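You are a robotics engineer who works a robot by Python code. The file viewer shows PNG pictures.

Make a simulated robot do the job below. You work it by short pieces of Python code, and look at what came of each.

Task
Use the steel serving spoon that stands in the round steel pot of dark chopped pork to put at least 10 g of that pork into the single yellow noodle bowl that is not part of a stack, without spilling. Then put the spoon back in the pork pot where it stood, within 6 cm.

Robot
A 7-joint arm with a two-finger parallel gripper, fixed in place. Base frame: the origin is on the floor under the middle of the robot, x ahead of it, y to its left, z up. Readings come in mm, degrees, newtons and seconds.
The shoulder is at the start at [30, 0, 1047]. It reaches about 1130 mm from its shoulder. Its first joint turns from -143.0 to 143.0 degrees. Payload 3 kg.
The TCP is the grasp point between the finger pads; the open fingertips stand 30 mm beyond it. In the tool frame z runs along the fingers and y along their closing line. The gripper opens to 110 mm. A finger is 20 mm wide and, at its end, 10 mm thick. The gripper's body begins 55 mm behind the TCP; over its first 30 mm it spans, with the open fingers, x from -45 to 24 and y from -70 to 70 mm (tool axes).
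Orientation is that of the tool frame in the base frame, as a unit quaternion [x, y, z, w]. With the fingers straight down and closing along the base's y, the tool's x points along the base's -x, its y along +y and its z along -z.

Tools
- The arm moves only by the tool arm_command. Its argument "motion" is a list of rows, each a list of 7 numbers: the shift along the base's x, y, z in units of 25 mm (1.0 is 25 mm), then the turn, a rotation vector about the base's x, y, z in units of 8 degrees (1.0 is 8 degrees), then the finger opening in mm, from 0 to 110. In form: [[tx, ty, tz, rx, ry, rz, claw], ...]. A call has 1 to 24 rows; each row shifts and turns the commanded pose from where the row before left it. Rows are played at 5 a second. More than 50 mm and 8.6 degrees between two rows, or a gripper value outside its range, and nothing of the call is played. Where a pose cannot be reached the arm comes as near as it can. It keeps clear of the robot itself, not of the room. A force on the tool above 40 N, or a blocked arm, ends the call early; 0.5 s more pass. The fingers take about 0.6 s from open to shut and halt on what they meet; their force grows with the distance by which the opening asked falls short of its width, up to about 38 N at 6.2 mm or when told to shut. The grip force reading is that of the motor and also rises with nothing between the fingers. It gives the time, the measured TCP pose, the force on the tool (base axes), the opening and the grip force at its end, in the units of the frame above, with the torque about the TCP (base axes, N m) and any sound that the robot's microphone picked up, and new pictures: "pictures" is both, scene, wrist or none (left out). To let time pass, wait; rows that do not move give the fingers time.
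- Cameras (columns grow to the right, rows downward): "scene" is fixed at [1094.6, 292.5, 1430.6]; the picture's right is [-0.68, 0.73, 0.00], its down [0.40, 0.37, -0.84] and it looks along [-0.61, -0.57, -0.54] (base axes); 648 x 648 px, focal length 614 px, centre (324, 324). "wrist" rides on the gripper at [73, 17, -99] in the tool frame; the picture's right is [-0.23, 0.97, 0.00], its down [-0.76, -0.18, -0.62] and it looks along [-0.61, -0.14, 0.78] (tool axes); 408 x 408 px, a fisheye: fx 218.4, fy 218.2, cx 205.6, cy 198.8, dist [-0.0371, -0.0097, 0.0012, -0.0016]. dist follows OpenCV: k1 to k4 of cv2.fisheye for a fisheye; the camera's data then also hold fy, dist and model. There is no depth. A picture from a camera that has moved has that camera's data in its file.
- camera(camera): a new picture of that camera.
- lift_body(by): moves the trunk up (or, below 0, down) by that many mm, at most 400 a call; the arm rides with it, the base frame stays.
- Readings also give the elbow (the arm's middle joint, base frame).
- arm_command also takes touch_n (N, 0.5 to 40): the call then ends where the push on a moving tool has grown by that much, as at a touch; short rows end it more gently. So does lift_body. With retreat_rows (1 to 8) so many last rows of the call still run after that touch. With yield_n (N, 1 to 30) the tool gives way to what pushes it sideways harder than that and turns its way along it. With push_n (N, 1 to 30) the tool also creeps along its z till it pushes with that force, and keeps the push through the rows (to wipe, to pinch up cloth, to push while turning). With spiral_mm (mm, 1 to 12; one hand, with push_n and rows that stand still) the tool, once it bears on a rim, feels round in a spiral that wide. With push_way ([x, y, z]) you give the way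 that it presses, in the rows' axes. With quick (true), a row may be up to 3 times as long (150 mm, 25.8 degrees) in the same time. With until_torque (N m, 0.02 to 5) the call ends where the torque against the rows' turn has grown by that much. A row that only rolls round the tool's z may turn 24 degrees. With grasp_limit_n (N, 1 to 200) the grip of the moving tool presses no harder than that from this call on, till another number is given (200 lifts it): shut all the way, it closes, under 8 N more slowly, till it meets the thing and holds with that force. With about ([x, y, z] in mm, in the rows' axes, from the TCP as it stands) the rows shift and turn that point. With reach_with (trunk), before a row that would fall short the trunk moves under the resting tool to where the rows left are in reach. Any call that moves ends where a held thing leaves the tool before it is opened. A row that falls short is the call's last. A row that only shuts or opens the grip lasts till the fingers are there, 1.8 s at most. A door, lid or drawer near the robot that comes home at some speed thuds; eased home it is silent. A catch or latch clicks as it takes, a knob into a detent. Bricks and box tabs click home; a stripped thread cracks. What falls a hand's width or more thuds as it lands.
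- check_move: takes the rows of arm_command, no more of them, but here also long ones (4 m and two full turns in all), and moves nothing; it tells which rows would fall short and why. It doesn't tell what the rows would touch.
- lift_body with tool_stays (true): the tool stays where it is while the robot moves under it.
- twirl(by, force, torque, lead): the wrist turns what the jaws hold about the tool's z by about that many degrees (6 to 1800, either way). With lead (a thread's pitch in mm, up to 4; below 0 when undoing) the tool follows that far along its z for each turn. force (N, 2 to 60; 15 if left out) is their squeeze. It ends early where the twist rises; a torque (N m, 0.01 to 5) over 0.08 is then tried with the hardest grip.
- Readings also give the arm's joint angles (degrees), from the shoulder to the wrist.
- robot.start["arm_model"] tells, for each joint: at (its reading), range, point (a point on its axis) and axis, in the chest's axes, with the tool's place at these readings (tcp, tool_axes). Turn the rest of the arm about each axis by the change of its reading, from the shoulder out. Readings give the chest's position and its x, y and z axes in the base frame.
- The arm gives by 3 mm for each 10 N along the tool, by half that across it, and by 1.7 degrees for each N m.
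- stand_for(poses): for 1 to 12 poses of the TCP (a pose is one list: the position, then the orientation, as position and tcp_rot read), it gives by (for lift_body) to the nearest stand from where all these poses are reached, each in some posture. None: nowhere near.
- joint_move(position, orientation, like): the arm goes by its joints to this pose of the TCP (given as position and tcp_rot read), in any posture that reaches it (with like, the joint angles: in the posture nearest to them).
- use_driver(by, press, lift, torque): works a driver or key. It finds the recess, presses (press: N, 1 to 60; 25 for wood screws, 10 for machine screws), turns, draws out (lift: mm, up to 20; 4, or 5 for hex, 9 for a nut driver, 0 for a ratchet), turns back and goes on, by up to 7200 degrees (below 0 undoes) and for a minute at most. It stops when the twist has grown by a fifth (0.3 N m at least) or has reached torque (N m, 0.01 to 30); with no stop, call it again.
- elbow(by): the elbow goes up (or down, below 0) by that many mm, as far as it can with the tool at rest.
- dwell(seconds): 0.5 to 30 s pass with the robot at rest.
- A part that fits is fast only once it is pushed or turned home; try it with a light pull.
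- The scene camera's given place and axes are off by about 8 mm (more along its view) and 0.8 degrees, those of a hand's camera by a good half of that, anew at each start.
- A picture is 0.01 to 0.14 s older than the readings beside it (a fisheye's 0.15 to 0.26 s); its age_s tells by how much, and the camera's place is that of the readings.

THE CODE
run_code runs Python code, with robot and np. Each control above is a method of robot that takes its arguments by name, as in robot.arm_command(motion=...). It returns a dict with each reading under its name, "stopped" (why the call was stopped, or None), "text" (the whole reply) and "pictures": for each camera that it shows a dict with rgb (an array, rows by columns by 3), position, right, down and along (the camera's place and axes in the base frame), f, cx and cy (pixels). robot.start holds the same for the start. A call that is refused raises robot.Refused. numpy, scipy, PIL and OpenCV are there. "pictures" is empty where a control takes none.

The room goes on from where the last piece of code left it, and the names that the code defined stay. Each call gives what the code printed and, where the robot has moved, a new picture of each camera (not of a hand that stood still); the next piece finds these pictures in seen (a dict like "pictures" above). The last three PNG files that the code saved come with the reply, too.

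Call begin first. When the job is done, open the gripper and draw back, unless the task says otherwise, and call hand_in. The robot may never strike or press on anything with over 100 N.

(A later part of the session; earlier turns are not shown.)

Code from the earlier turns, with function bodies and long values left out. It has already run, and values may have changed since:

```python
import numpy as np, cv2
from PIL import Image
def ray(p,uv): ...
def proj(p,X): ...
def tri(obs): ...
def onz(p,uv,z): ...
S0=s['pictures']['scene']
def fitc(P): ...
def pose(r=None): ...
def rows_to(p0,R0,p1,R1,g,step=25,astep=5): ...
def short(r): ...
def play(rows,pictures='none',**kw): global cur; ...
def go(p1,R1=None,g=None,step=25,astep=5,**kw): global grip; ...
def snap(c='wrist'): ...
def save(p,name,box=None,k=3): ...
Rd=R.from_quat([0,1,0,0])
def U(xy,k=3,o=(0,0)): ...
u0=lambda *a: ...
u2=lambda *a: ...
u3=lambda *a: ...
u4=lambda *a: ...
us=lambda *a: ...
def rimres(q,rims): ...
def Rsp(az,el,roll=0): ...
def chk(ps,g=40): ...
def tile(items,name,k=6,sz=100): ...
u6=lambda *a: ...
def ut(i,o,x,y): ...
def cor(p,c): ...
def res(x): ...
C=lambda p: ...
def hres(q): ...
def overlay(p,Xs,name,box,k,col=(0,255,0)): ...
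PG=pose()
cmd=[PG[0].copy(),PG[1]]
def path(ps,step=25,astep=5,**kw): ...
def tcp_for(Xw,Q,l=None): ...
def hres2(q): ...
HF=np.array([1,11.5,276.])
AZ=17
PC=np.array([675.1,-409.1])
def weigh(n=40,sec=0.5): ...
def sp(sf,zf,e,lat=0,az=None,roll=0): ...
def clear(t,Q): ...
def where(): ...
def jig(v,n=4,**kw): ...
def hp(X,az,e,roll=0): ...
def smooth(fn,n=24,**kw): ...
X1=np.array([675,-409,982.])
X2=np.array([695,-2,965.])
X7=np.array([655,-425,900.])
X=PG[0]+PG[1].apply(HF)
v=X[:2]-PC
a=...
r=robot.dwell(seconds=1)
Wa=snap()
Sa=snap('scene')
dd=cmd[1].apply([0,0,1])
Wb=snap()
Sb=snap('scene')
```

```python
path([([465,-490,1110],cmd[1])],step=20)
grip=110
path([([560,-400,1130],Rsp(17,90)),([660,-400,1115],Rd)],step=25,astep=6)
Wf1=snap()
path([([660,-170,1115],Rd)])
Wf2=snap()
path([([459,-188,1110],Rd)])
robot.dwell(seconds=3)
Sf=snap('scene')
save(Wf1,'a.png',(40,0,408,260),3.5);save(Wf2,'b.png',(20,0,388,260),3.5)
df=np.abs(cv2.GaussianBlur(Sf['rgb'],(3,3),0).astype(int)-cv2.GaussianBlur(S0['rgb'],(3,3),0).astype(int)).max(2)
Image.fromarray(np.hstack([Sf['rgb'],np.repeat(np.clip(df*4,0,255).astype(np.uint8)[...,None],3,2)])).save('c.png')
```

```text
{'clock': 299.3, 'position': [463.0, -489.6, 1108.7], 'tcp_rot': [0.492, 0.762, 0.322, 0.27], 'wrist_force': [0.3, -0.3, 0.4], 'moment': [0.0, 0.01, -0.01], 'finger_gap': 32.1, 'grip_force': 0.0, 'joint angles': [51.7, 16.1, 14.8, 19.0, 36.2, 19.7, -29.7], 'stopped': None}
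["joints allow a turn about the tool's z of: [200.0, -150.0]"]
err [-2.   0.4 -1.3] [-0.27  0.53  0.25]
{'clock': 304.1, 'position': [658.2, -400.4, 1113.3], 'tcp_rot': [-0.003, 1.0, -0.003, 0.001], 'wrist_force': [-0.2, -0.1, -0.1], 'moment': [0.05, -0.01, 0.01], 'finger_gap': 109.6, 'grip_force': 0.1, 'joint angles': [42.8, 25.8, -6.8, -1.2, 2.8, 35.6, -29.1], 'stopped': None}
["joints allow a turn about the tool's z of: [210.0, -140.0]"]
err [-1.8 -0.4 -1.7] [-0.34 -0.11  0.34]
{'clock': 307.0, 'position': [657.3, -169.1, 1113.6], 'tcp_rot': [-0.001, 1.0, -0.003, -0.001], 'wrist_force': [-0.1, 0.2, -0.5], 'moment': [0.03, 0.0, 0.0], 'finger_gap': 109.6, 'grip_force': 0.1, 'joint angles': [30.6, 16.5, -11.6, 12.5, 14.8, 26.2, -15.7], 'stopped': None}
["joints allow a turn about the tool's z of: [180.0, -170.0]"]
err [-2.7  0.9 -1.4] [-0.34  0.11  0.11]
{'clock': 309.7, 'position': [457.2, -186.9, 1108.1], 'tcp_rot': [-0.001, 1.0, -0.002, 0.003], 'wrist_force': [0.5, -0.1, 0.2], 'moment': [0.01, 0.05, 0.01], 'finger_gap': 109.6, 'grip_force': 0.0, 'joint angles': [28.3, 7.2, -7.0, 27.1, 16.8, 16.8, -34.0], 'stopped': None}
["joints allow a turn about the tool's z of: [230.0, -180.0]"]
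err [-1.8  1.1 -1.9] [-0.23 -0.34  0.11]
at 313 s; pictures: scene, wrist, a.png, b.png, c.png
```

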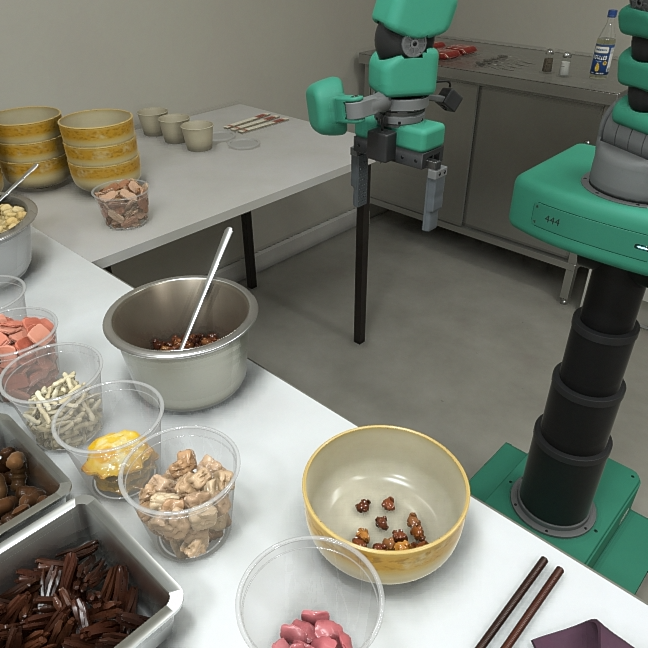

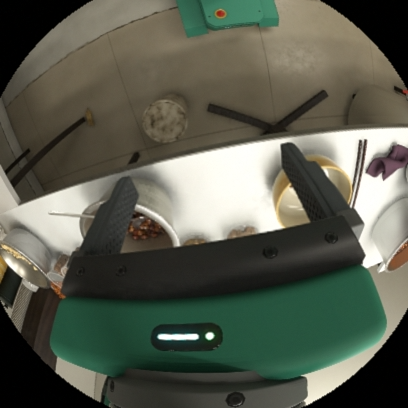

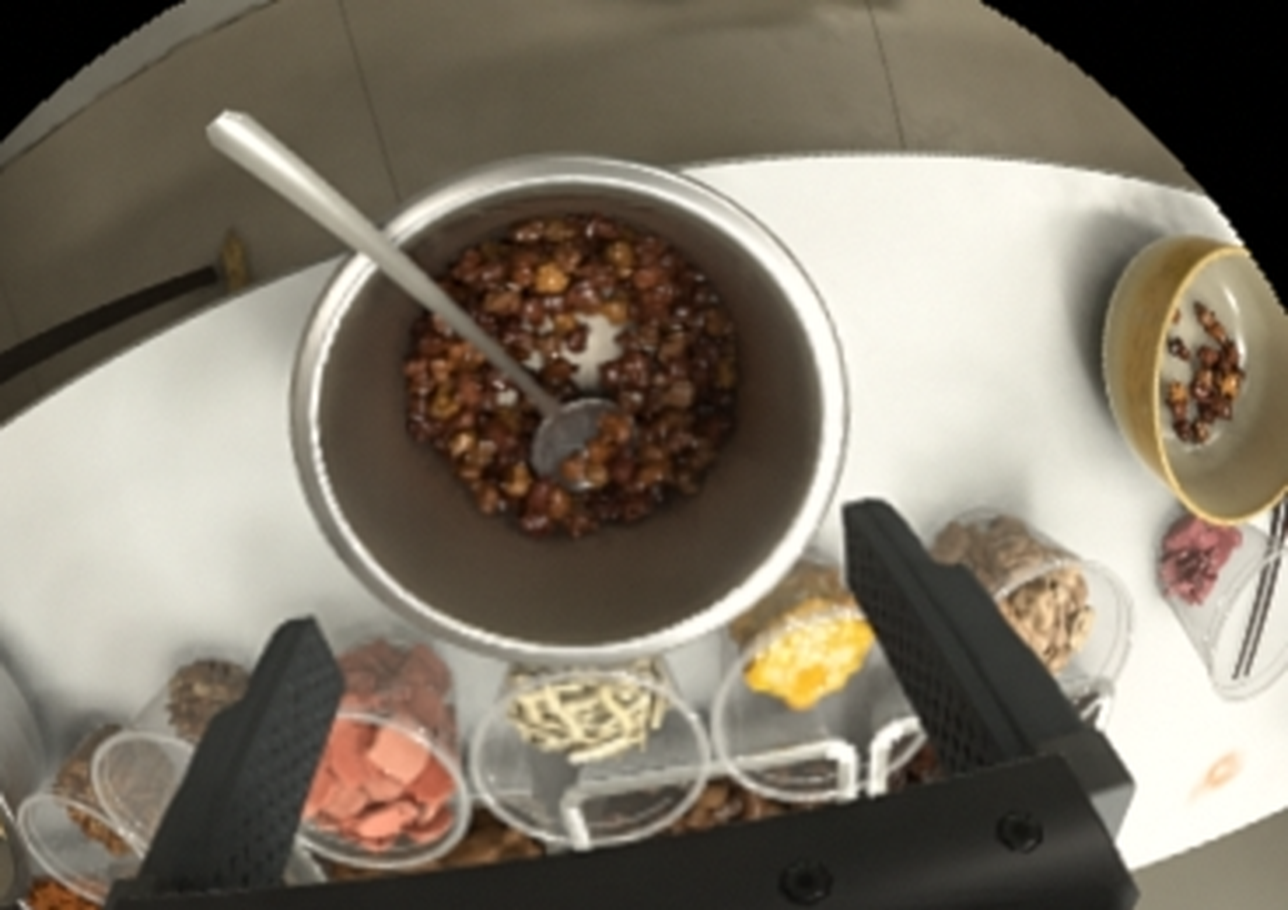

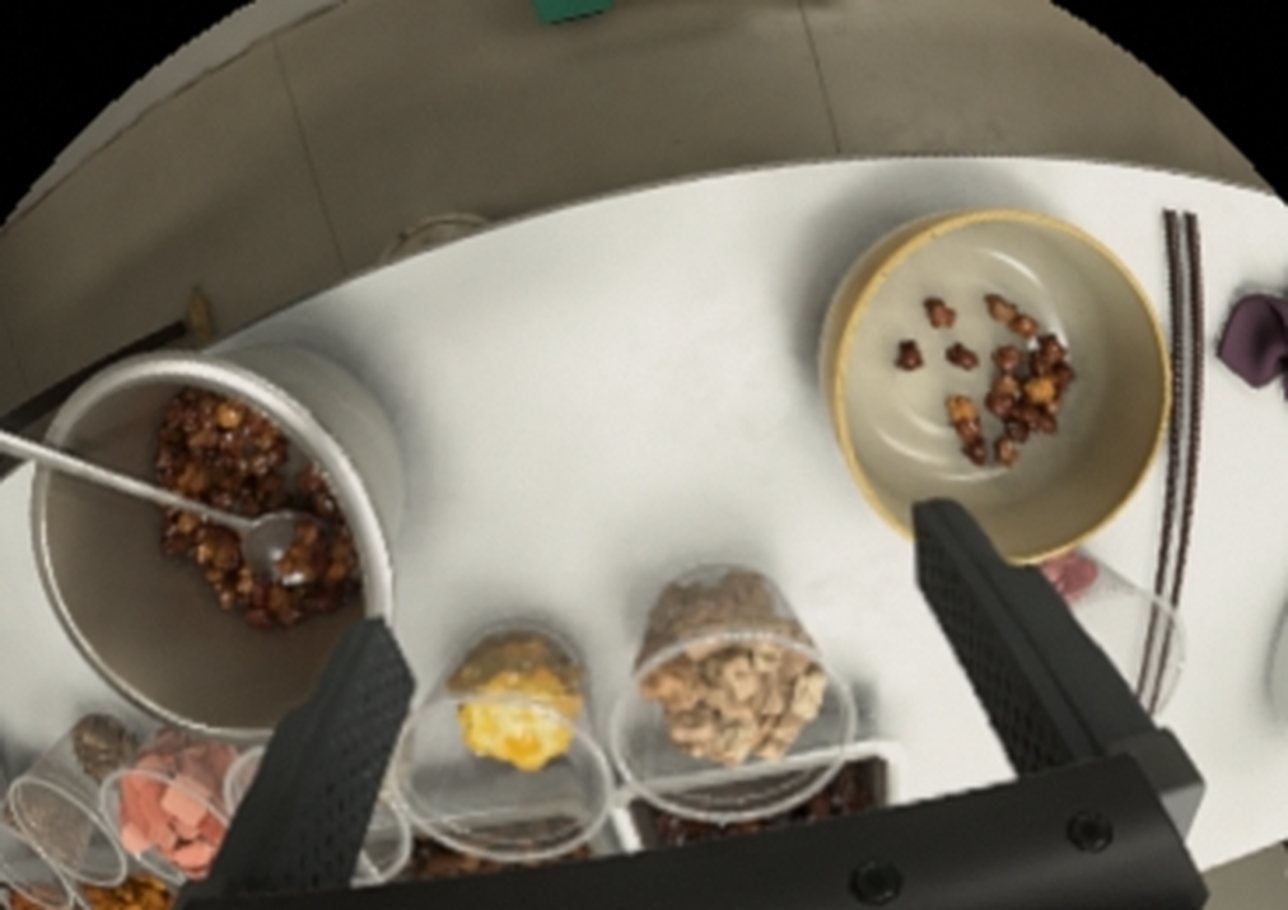

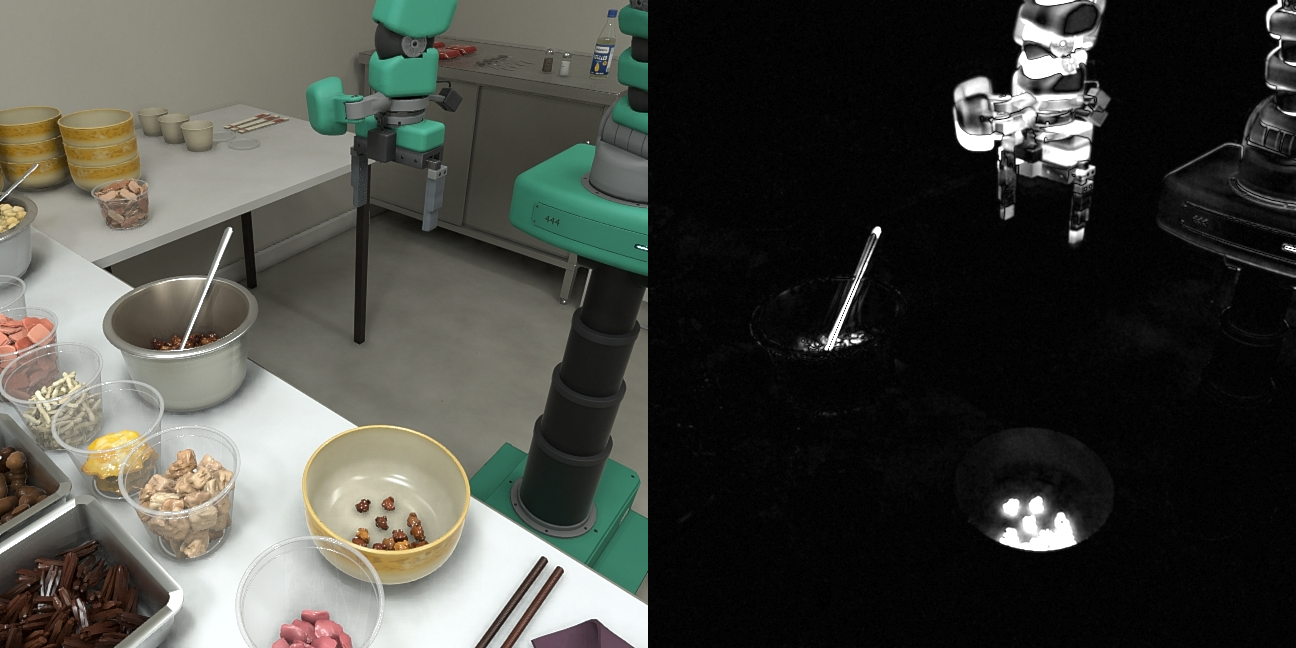

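Request:
hand_in()

```text
Handed in.
```

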